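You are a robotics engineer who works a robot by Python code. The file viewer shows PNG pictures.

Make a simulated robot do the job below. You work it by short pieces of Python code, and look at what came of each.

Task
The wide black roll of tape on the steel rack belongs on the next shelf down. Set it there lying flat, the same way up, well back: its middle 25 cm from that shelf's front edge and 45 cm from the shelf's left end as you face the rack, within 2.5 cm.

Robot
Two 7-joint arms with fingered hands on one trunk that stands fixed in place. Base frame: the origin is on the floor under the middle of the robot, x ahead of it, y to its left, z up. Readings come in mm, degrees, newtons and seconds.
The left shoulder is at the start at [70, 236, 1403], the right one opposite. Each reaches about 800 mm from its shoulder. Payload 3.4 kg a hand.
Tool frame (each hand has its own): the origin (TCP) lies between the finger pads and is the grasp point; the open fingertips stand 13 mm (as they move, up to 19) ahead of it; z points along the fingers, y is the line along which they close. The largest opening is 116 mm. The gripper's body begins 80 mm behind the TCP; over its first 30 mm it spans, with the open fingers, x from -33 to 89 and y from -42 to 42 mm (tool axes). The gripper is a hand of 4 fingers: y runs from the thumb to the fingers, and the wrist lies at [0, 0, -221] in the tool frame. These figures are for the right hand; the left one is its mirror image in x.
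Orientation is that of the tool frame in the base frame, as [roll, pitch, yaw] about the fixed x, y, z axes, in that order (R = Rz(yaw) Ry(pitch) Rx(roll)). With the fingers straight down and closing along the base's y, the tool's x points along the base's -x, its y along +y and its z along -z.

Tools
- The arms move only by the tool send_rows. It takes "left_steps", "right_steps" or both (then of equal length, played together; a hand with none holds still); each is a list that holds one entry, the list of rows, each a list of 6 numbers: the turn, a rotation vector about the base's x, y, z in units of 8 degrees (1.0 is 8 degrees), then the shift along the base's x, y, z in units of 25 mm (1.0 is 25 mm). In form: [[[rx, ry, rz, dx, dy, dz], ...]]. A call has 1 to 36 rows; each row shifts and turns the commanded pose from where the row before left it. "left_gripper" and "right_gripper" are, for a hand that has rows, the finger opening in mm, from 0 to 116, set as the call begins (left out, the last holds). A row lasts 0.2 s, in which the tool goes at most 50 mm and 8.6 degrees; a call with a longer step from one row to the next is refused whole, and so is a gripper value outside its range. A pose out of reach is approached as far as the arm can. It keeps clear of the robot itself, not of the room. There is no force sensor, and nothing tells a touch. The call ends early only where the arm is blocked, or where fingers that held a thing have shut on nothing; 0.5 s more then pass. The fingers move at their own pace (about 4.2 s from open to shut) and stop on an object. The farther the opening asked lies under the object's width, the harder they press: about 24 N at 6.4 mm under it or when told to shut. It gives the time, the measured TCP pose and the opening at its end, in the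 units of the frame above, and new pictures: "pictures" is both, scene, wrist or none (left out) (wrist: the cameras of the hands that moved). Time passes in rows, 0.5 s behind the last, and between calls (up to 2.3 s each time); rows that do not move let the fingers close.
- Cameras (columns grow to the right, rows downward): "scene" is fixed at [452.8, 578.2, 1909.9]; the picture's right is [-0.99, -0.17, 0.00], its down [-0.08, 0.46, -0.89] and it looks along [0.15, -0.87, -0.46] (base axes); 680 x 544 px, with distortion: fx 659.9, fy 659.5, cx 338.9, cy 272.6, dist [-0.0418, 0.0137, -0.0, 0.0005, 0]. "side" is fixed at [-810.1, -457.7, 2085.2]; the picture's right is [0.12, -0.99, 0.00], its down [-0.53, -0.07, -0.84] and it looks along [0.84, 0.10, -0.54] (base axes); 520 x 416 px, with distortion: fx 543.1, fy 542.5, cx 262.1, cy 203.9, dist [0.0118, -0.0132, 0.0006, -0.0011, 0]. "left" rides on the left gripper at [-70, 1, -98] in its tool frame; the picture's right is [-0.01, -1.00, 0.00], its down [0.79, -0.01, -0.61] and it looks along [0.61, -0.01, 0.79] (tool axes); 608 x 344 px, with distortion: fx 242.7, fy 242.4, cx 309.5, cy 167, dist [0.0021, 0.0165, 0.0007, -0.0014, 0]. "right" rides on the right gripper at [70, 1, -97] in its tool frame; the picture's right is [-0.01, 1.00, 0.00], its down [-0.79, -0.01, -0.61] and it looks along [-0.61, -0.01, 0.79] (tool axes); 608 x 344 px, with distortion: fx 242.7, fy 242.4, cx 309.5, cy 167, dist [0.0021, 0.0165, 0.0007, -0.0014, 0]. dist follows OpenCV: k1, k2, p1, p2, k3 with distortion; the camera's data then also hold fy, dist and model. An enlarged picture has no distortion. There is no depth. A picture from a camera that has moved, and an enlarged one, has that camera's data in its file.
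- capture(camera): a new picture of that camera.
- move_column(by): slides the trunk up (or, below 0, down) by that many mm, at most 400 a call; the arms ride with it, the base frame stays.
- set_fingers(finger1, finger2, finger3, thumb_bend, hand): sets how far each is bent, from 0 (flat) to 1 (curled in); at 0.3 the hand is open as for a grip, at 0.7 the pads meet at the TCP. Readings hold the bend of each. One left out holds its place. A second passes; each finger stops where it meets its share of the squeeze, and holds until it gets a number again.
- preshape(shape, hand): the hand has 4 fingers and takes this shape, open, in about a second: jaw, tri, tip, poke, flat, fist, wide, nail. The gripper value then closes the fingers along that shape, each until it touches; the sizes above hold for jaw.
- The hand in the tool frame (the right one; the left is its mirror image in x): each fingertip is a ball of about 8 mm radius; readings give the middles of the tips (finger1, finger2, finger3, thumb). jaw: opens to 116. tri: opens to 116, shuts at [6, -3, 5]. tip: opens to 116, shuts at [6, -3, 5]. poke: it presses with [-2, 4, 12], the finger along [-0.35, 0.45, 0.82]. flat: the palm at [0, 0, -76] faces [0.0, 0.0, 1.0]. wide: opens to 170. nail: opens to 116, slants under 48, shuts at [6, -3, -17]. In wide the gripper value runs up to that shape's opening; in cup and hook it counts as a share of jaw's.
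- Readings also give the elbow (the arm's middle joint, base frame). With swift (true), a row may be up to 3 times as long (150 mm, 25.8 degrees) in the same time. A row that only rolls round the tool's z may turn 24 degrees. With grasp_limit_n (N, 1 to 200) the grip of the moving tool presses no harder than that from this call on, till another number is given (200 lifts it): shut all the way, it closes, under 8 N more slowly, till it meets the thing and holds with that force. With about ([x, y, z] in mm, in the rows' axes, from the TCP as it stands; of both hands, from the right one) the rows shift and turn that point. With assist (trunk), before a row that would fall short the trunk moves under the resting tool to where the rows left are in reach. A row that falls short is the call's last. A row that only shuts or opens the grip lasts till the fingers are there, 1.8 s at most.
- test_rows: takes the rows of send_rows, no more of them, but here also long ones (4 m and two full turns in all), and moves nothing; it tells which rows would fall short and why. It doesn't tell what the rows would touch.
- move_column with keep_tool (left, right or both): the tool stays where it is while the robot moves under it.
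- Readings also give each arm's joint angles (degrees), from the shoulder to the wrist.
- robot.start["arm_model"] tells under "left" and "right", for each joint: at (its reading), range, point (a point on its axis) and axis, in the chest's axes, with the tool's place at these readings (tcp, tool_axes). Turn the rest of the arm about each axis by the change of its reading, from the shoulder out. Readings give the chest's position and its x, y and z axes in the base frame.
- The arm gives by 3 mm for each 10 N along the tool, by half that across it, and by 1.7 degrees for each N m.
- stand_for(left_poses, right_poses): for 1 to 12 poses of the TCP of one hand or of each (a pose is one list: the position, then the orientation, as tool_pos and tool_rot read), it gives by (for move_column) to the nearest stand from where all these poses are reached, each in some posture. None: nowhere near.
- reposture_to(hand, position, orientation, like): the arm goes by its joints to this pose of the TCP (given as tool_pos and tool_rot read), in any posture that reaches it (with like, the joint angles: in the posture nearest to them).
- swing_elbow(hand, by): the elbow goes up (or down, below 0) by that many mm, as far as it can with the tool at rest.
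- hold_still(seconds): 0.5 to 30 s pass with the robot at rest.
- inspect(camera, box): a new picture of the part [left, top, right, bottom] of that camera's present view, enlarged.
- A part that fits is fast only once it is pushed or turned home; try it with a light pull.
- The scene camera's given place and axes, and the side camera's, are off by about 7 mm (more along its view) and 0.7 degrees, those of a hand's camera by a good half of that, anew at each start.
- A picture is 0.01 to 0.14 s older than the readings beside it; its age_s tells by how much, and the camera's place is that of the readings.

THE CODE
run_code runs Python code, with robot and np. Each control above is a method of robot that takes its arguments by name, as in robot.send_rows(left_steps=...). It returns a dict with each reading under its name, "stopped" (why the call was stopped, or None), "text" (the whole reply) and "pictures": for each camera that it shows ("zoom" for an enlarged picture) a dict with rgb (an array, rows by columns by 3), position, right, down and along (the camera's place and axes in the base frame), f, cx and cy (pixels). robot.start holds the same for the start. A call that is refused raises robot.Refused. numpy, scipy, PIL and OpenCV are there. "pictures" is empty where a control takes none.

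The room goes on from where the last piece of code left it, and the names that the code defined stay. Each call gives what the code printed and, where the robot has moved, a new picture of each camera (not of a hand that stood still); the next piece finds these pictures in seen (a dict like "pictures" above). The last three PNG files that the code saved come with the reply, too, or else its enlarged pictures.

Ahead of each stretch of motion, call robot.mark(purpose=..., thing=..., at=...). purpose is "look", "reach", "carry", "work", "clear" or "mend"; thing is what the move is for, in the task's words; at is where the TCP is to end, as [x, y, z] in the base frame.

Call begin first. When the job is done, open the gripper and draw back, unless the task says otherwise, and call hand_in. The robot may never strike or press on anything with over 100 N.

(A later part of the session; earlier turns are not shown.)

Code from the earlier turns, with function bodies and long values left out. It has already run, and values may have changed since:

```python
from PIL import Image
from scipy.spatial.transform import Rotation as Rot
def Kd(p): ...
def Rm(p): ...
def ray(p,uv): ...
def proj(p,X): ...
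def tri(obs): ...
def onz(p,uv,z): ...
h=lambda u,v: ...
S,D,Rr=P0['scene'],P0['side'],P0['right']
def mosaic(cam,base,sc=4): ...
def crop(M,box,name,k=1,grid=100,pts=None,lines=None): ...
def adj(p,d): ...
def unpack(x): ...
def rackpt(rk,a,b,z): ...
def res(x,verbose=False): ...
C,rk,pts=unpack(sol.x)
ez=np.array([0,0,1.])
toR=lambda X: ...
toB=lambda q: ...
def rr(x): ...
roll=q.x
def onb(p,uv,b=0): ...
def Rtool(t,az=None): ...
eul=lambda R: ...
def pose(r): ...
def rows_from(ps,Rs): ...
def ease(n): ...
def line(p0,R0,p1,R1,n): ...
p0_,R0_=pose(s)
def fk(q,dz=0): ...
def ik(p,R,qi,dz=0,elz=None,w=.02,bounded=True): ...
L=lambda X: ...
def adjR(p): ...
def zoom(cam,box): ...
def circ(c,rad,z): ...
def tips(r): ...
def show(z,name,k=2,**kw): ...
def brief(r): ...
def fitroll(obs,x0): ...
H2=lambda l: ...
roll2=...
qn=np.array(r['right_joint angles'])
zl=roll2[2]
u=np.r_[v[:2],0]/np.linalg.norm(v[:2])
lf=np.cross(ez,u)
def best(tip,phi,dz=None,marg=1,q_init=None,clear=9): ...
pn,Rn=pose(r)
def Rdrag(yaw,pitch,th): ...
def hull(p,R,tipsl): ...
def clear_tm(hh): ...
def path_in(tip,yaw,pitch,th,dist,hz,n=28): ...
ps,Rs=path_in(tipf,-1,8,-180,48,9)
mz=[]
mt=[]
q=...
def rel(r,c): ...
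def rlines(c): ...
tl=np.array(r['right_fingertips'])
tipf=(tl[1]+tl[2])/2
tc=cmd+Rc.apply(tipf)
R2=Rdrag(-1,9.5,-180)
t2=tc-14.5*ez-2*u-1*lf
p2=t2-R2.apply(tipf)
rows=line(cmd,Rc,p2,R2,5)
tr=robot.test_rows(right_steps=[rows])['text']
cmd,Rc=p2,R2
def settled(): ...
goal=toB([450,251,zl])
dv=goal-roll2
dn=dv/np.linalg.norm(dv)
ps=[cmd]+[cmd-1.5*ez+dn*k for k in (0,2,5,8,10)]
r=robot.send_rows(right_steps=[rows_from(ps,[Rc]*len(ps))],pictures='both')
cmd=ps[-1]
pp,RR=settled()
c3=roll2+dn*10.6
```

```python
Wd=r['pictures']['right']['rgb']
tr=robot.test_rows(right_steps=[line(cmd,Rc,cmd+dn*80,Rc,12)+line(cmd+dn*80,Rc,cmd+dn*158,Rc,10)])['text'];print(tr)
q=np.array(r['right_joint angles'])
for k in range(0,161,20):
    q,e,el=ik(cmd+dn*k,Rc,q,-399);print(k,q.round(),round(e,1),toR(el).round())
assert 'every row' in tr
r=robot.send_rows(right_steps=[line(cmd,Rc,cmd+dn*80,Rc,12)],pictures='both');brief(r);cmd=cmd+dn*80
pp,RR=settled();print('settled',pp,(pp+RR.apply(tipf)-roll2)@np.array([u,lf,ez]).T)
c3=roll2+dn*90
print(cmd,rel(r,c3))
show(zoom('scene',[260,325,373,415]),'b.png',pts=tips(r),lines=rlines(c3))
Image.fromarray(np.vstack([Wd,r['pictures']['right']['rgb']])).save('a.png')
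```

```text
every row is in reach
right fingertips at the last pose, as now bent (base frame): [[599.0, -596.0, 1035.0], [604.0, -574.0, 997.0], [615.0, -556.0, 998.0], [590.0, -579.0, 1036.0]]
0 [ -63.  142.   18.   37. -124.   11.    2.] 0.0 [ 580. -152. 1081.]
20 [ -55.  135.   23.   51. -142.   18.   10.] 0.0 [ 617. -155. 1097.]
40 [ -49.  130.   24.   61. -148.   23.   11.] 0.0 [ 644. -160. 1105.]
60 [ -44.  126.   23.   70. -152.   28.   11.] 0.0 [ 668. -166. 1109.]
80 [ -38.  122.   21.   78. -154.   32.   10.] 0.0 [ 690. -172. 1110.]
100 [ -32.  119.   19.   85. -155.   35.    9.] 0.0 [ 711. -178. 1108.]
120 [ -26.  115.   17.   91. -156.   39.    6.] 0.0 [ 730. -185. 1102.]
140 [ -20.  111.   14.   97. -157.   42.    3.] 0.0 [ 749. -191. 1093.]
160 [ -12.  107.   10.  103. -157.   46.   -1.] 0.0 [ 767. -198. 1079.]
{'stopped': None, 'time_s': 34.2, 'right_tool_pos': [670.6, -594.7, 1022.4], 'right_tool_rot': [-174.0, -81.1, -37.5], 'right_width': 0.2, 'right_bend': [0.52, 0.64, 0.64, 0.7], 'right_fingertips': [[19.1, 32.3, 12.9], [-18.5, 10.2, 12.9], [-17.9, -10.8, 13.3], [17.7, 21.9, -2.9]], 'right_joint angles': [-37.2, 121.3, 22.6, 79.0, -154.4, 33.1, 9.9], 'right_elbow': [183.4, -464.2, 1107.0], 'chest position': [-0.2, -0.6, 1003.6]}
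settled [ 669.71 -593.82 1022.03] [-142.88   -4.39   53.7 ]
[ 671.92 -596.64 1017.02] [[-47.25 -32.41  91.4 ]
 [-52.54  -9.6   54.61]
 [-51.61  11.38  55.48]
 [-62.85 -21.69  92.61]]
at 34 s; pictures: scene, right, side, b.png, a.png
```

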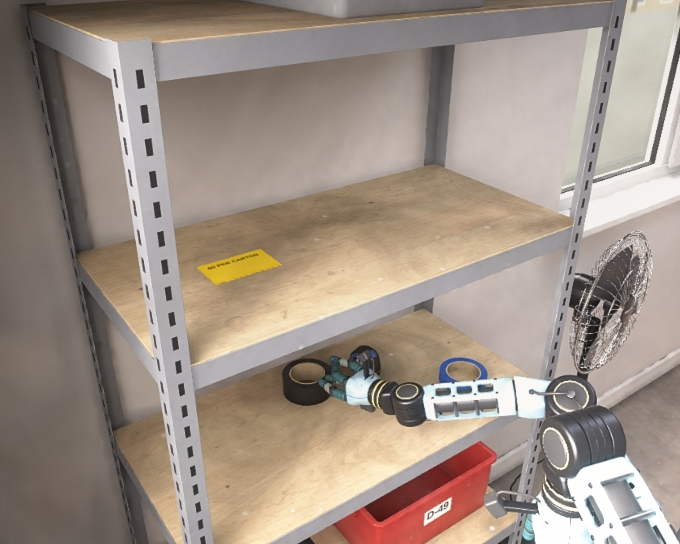

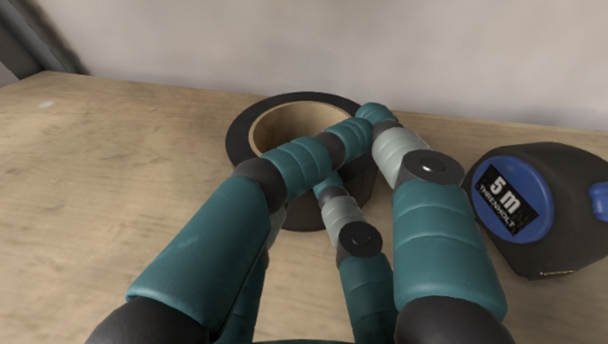

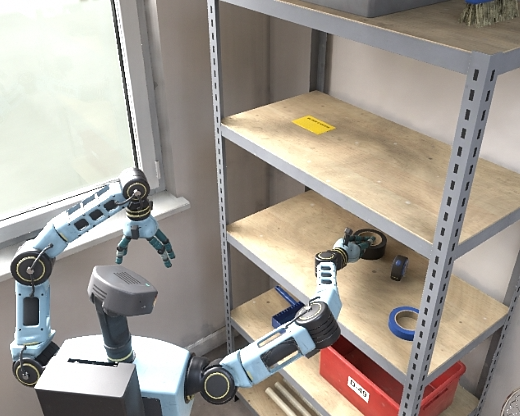

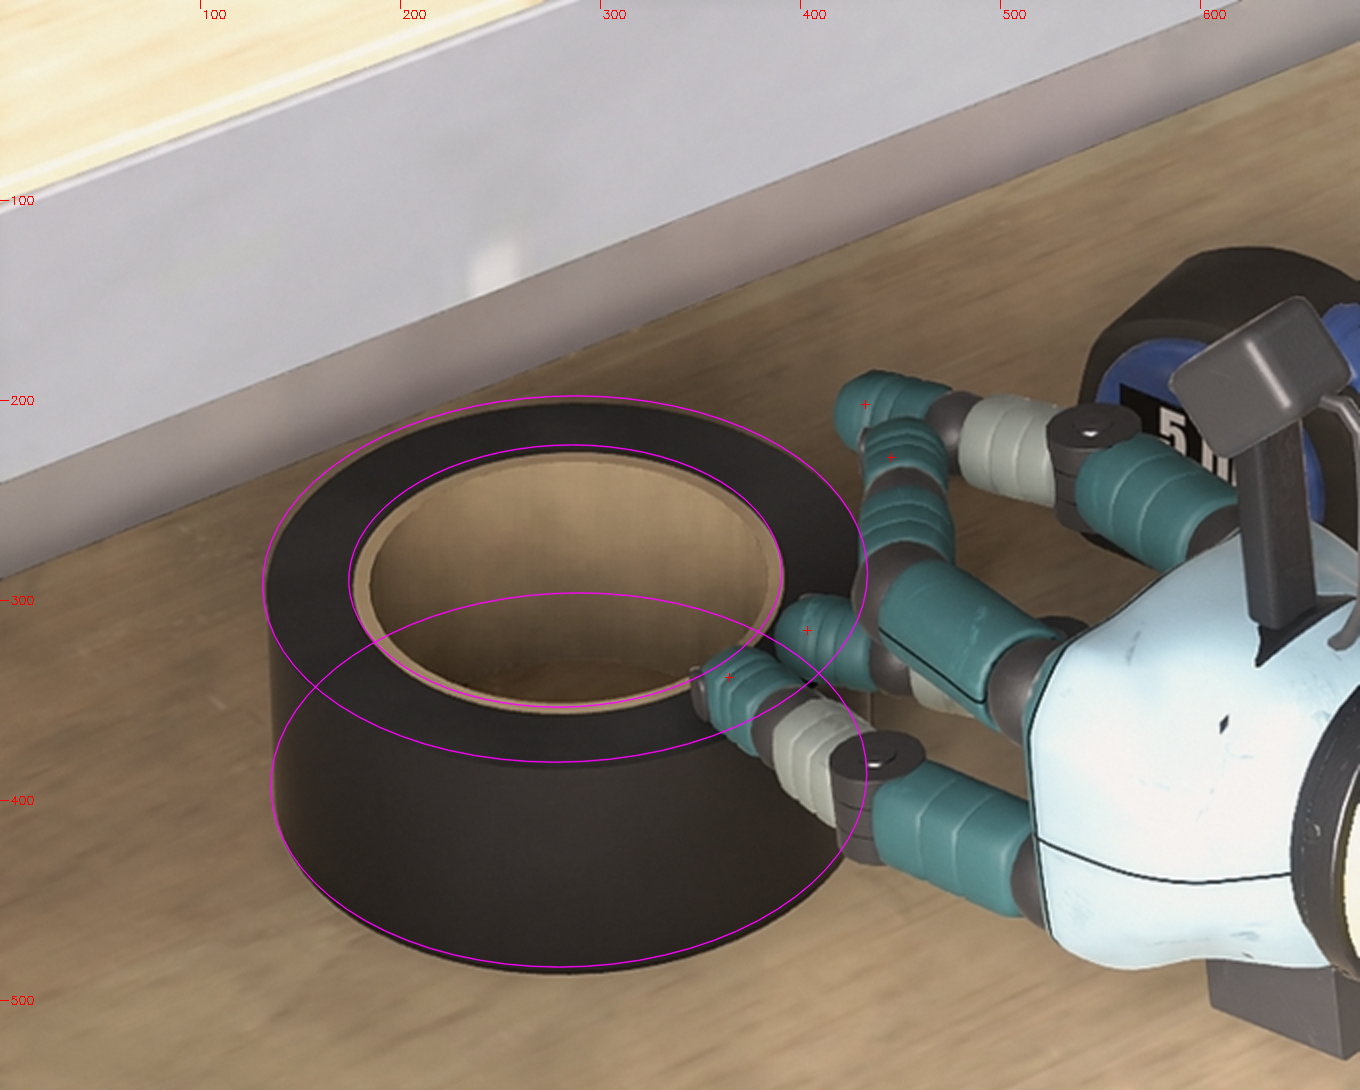

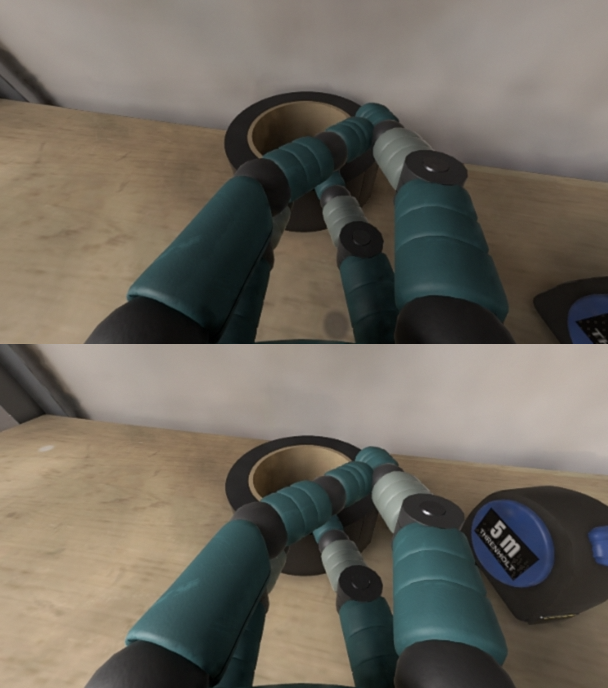

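```python
p2=cmd+dn*74-1*lf
r=robot.send_rows(right_steps=[line(cmd,Rc,p2,Rc,11)],pictures='both');brief(r);cmd=p2
c3=toB([450,250,rk[6]])
zs3=zoom('scene',[280,345,393,435]);zd3=zoom('side',[305,222,392,292])
show(zs3,'b.png',lines=rlines(c3));show(zd3,'c.png',lines=rlines(c3))
```

```text
{'stopped': None, 'time_s': 37.1, 'right_tool_pos': [603.9, -562.5, 1022.8], 'right_tool_rot': [-174.0, -81.2, -37.5], 'right_width': 0.2, 'right_bend': [0.52, 0.65, 0.64, 0.7], 'right_fingertips': [[19.1, 32.3, 12.9], [-18.5, 10.2, 12.9], [-19.7, -10.4, 13.1], [17.7, 21.9, -2.9]], 'right_joint angles': [-13.8, 105.5, 12.8, 101.9, -157.8, 46.2, -1.2], 'right_elbow': [115.2, -499.9, 1075.2], 'chest position': [-0.3, -0.7, 1003.6]}
at 37 s; pictures: scene, right, side, b.png, c.png
```

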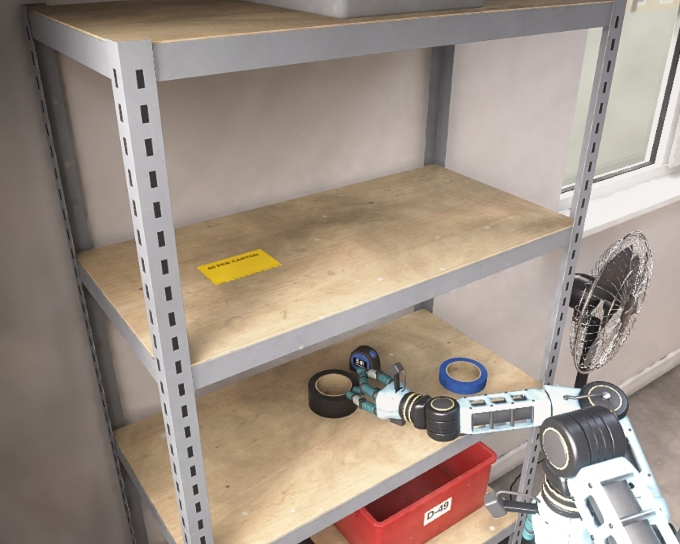

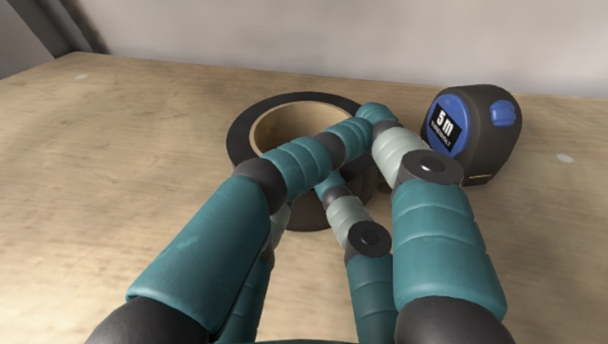

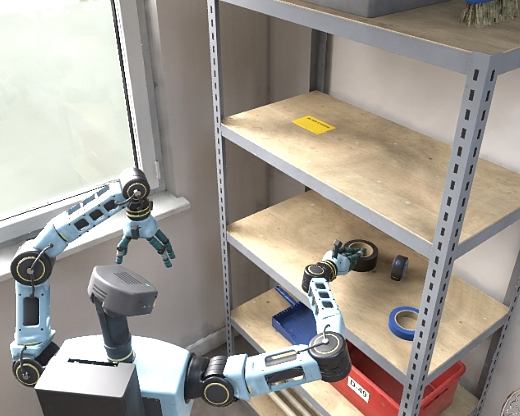

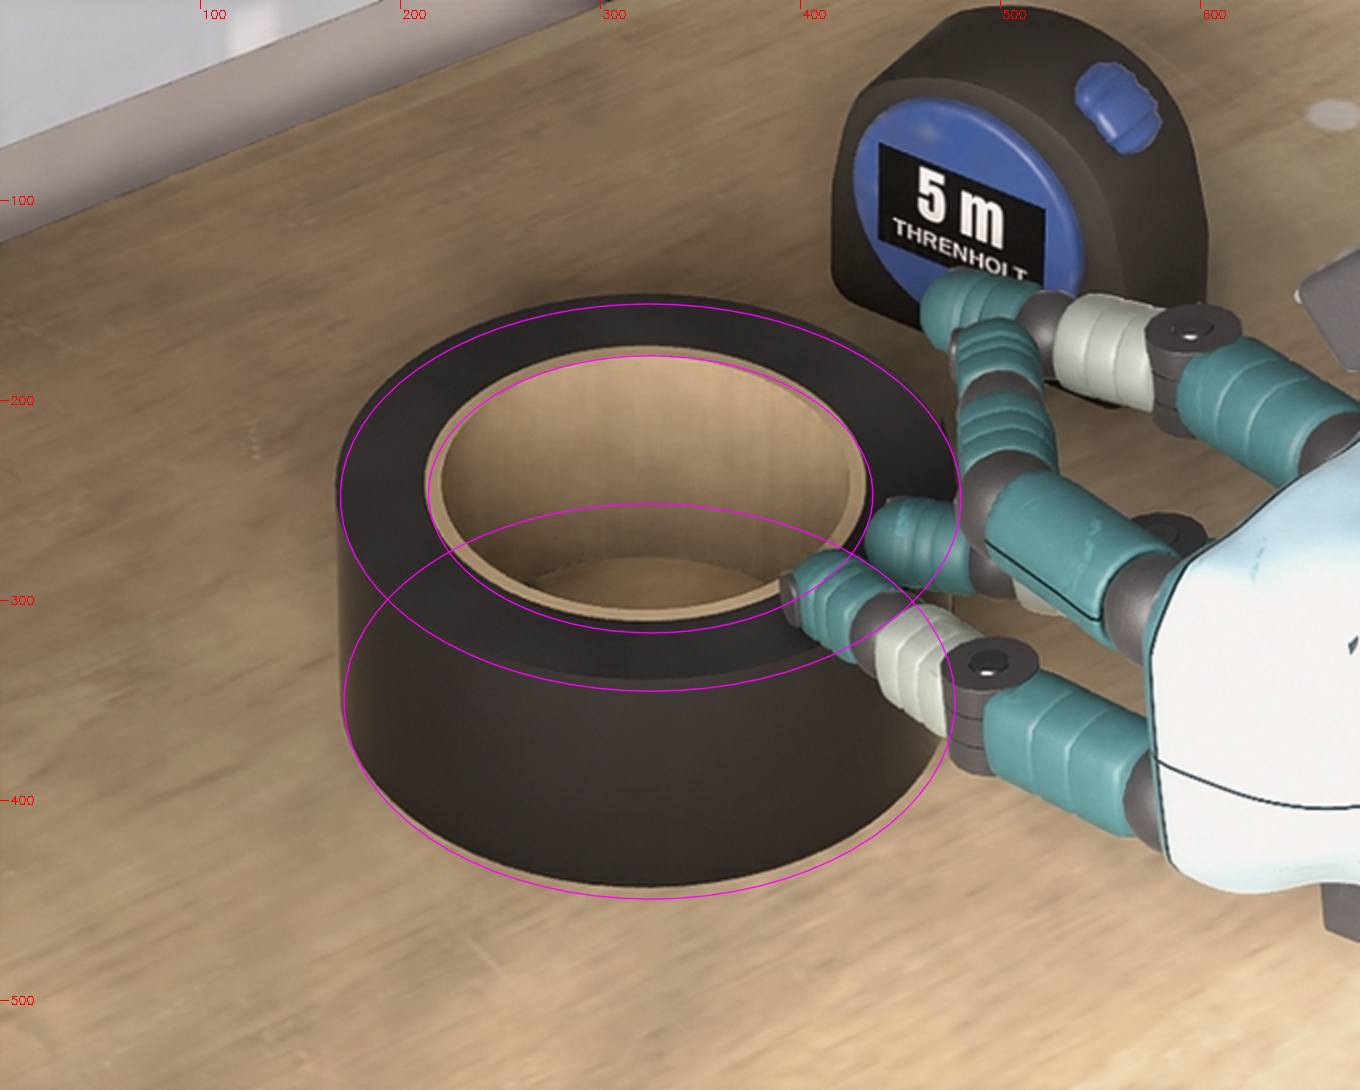

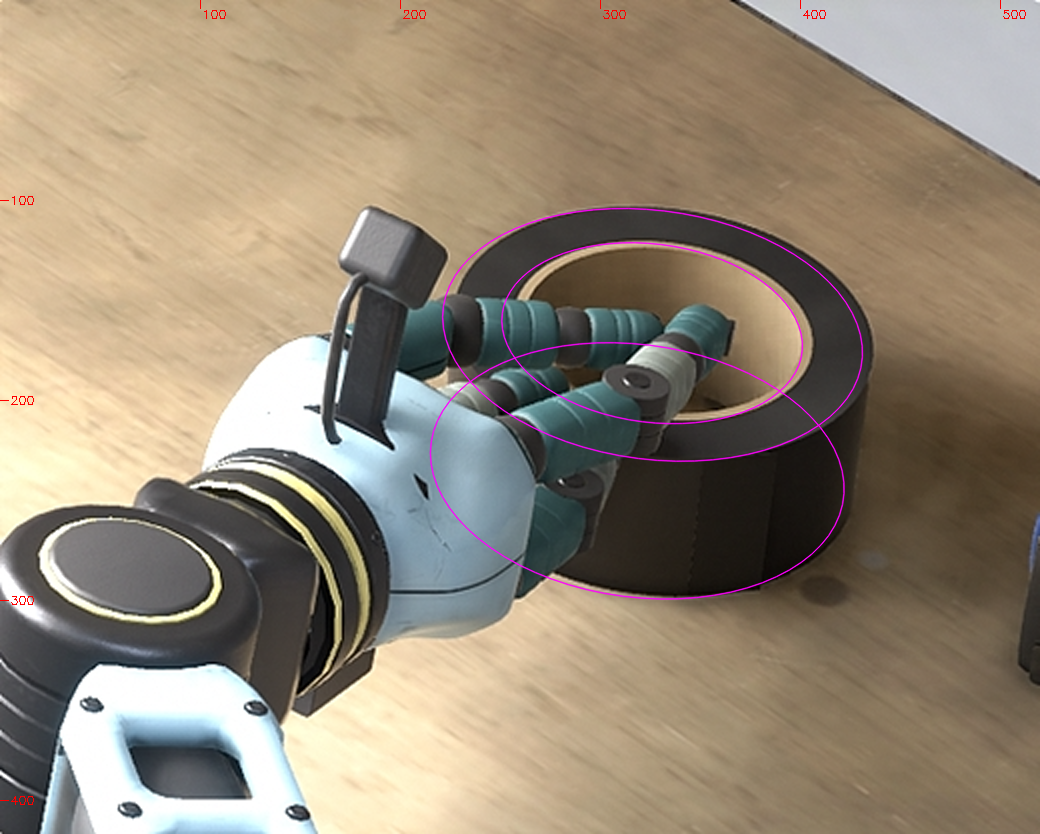

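```python
pe=toB([460,-30,cmd[2]+70]);Re=Rdrag(-1,30,-180)
ps=[cmd,cmd+4*ez,cmd+12*ez];Rs=[Rc]*3;a0=ps[-1];w=(Re*Rc.inv()).as_rotvec();n=11
for i,t in enumerate(ease(n)[1:],1):
    ps.append(a0+(pe-a0)*np.array([t,t,1-(1-i/n)**2]));Rs.append(Rot.from_rotvec(w*t)*Rc)
q=np.array(r['right_joint angles'])
for p,R in zip(ps,Rs):
    q,e,el=ik(p,R,q,-399);print(q.round(),round(e,1),toR(el).round(),toR(p).round())
rows=rows_from(ps,Rs);tr=robot.test_rows(right_steps=[rows])['text'];print(tr);assert 'every row' in tr
robot.mark(purpose='clear',thing='wide black roll of tape',at=L(pe))
r=robot.send_rows(right_steps=[rows]);brief(r);assert r['stopped'] is None
r=robot.preshape(shape='jaw',hand='right');brief(r)
zs3=zoom('scene',[280,340,393,430]);zd3=zoom('side',[325,222,412,292])
show(zs3,'b.png',lines=rlines(c3));show(zd3,'c.png')
```

```text
[ -15.  106.   13.  101. -157.   45.   -1.] 0.0 [ 764. -195. 1077.] [ 466.  196. 1017.]
[ -15.  107.   13.  101. -157.   45.   -2.] 0.0 [ 764. -195. 1078.] [ 466.  196. 1021.]
[ -14.  107.   13.  100. -155.   45.   -3.] 0.0 [ 763. -196. 1082.] [ 466.  196. 1029.]
[ -11.  108.   12.  101. -152.   46.   -5.] 0.0 [ 765. -199. 1085.] [ 466.  191. 1039.]
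[  -7.  107.   11.  104. -148.   49.   -9.] 0.0 [ 771. -204. 1086.] [ 465.  176. 1048.]
[  -0.  107.    8.  108. -143.   53.  -13.] 0.0 [ 778. -209. 1086.] [ 465.  155. 1056.]
[   6.  106.    6.  112. -138.   58.  -17.] 0.0 [ 785. -215. 1086.] [ 464.  128. 1064.]
[  12.  107.    5.  117. -132.   63.  -19.] 0.0 [ 791. -221. 1089.] [ 463.   98. 1070.]
[  16.  108.    5.  121. -127.   69.  -19.] 0.0 [ 795. -228. 1095.] [ 463.   68. 1075.]
[  19.  109.    7.  124. -121.   73.  -19.] 0.0 [ 798. -234. 1102.] [ 462.   38. 1079.]
[  20.  111.    9.  127. -115.   77.  -19.] 0.0 [ 799. -240. 1110.] [ 461.   11. 1083.]
[  20.  113.   12.  129. -110.   79.  -18.] 0.0 [ 800. -245. 1117.] [ 461.  -10. 1085.]
[  21.  114.   14.  130. -107.   81.  -17.] 0.0 [ 800. -249. 1123.] [ 460.  -25. 1087.]
[  21.  114.   14.  130. -106.   81.  -17.] 0.0 [ 800. -251. 1124.] [ 460.  -30. 1087.]
every row is in reach
right fingertips at the last pose, as now bent (base frame): [[450.0, -436.0, 1098.0], [446.0, -407.0, 1065.0], [456.0, -390.0, 1066.0], [443.0, -420.0, 1105.0]]
{'stopped': None, 'time_s': 40.4, 'right_tool_pos': [449.4, -398.6, 1088.3], 'right_tool_rot': [-178.9, -60.0, -32.7], 'right_width': 0.2, 'right_bend': [0.52, 0.63, 0.64, 0.7], 'right_fingertips': [[19.0, 32.6, 11.8], [-18.7, 11.2, 14.0], [-19.7, -10.4, 13.1], [18.8, 23.7, -2.4]], 'right_joint angles': [20.5, 114.0, 15.8, 130.1, -105.2, 82.5, -16.6], 'right_elbow': [54.2, -482.6, 1124.7], 'chest position': [-0.1, -1.1, 1003.2]}
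{'stopped': None, 'time_s': 41.3, 'right_tool_pos': [449.4, -398.7, 1088.2], 'right_tool_rot': [-178.9, -60.0, -32.7], 'right_width': 116.1, 'right_bend': [0.25, 0.32, 0.32, 0.0], 'right_fingertips': [[19.8, 69.7, 4.5], [-18.3, 61.3, 7.1], [-18.9, -63.9, 5.7], [18.2, -63.0, 8.3]], 'right_joint angles': [20.5, 114.1, 15.8, 130.1, -105.2, 82.5, -16.7], 'right_elbow': [54.2, -482.6, 1124.7], 'chest position': [1.2, -1.7, 1004.0]}
at 41 s; pictures: scene, right, side, b.png, c.png
```

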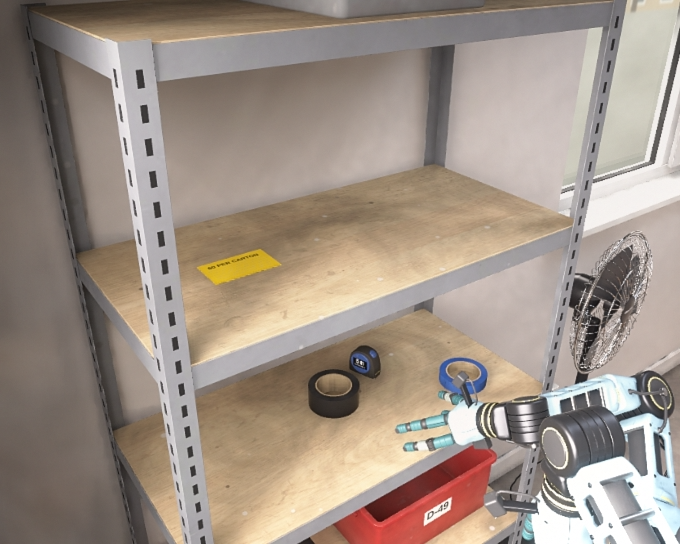

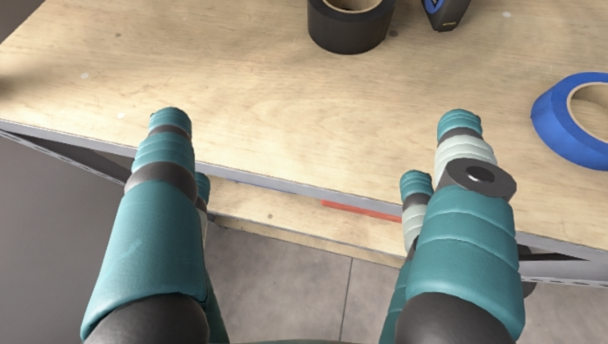

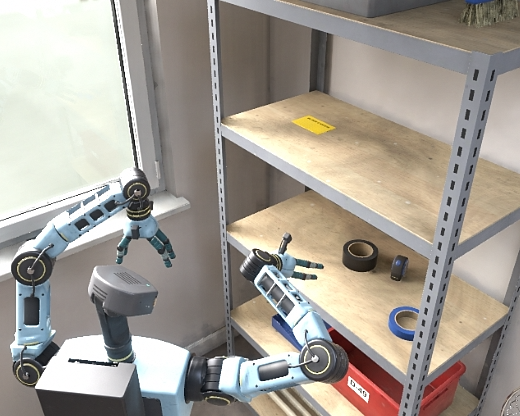

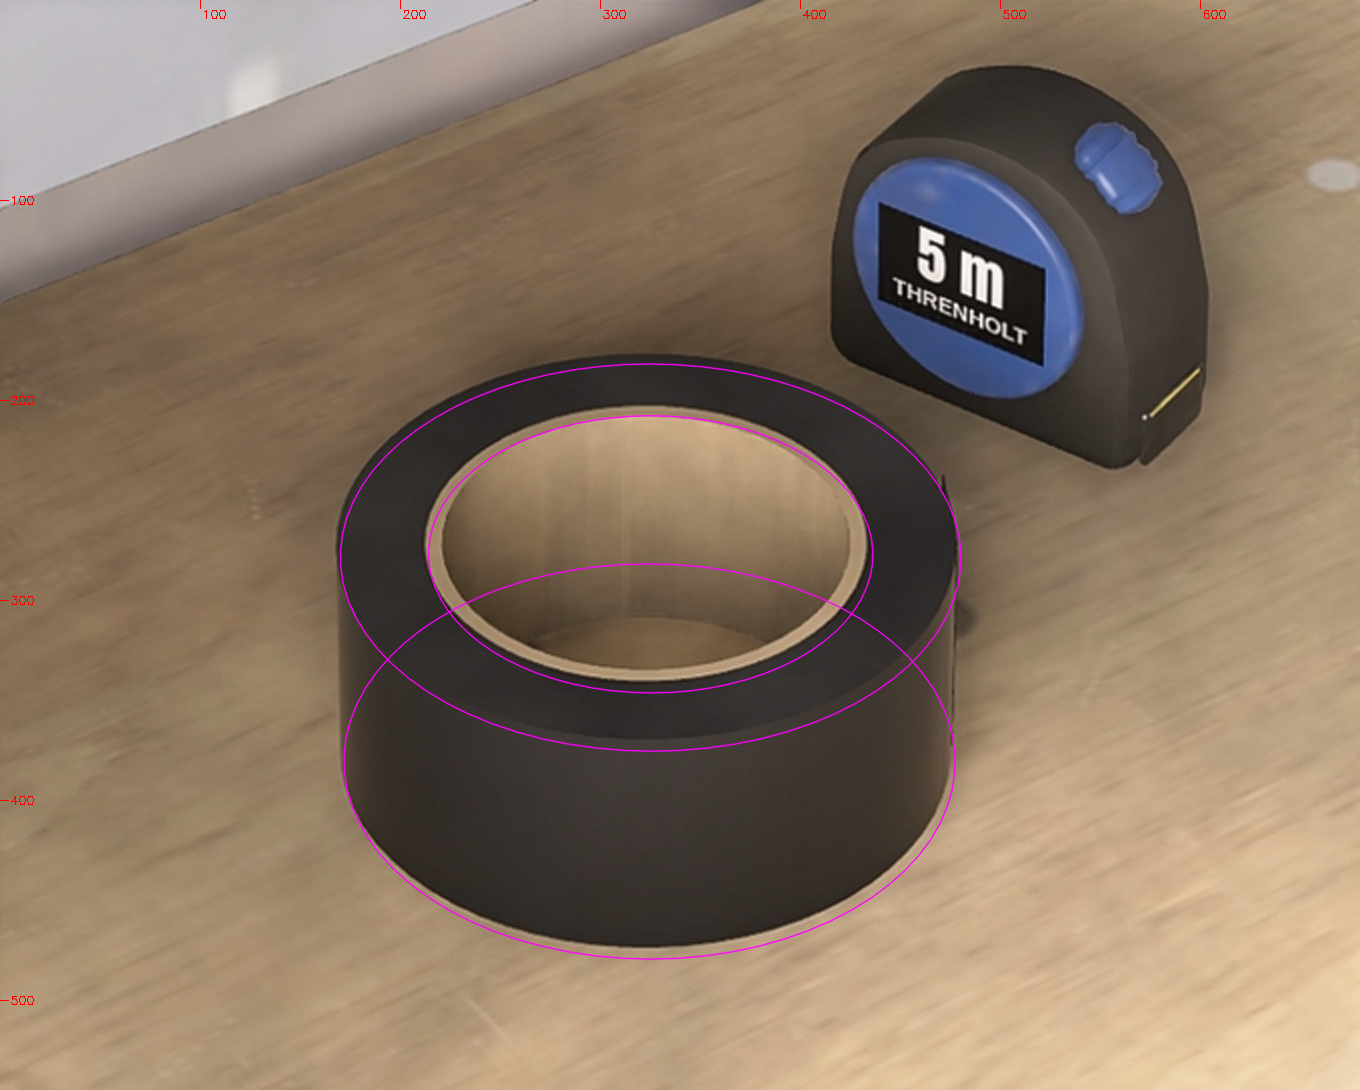

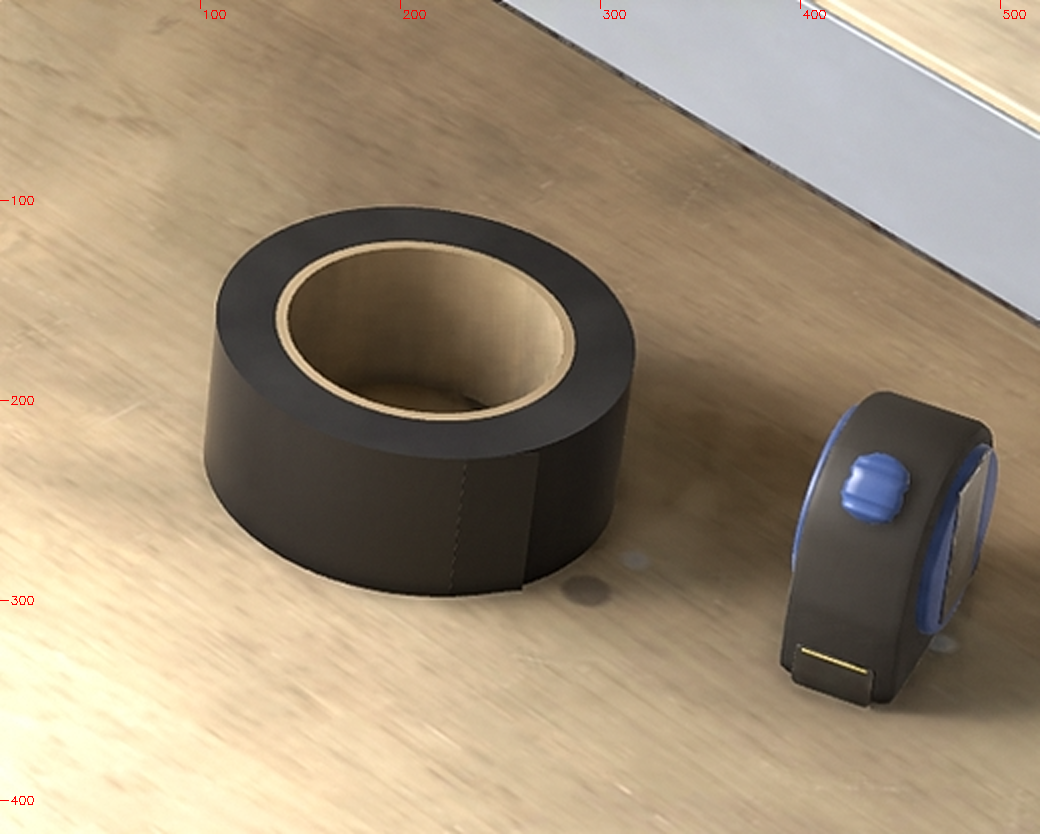

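```python
rf=fitroll([(zs3,'core',H2([(424,543),(868,543),(646,405),(646,681)])),(zs3,'top',H2([(336,545),(646,353)])),(zs3,'bot',H2([(646,947)])),
(zd3,'core',H2([(276,320),(575,343),(410,241),(445,421)])),(zd3,'top',H2([(216,315),(635,352),(400,207)])),(zd3,'bot',H2([(435,595)]))],toB([450,250,947]))
print('final (from left end, from front edge, z):',toR(rf))
a=robot.capture(camera='side')['pictures']['side']['rgb']
Image.fromarray(np.hstack([D['rgb'][200:,260:],a[200:,260:]])).resize((1560,648),Image.LANCZOS).save('a.png')
```

```text
[-0.1  -0.31  0.05 -0.01 -0.14 -0.17 -0.17  0.45  0.2   0.26  0.04  0.07
  0.2   0.39  0.68]
final (from left end, from front edge, z): [451.25 253.23 945.92]
at 41 s; pictures: a.png
```

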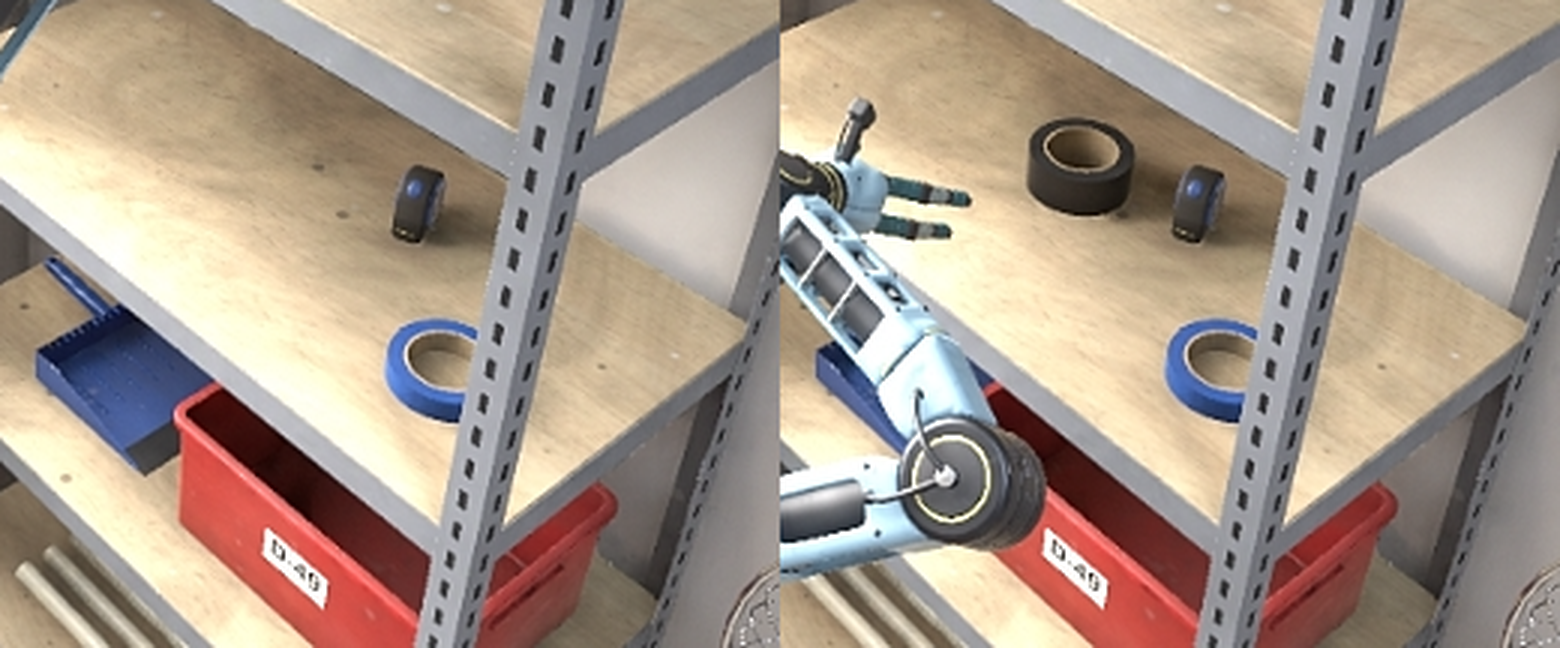

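Request:
hand_in()

```text
Handed in.
```

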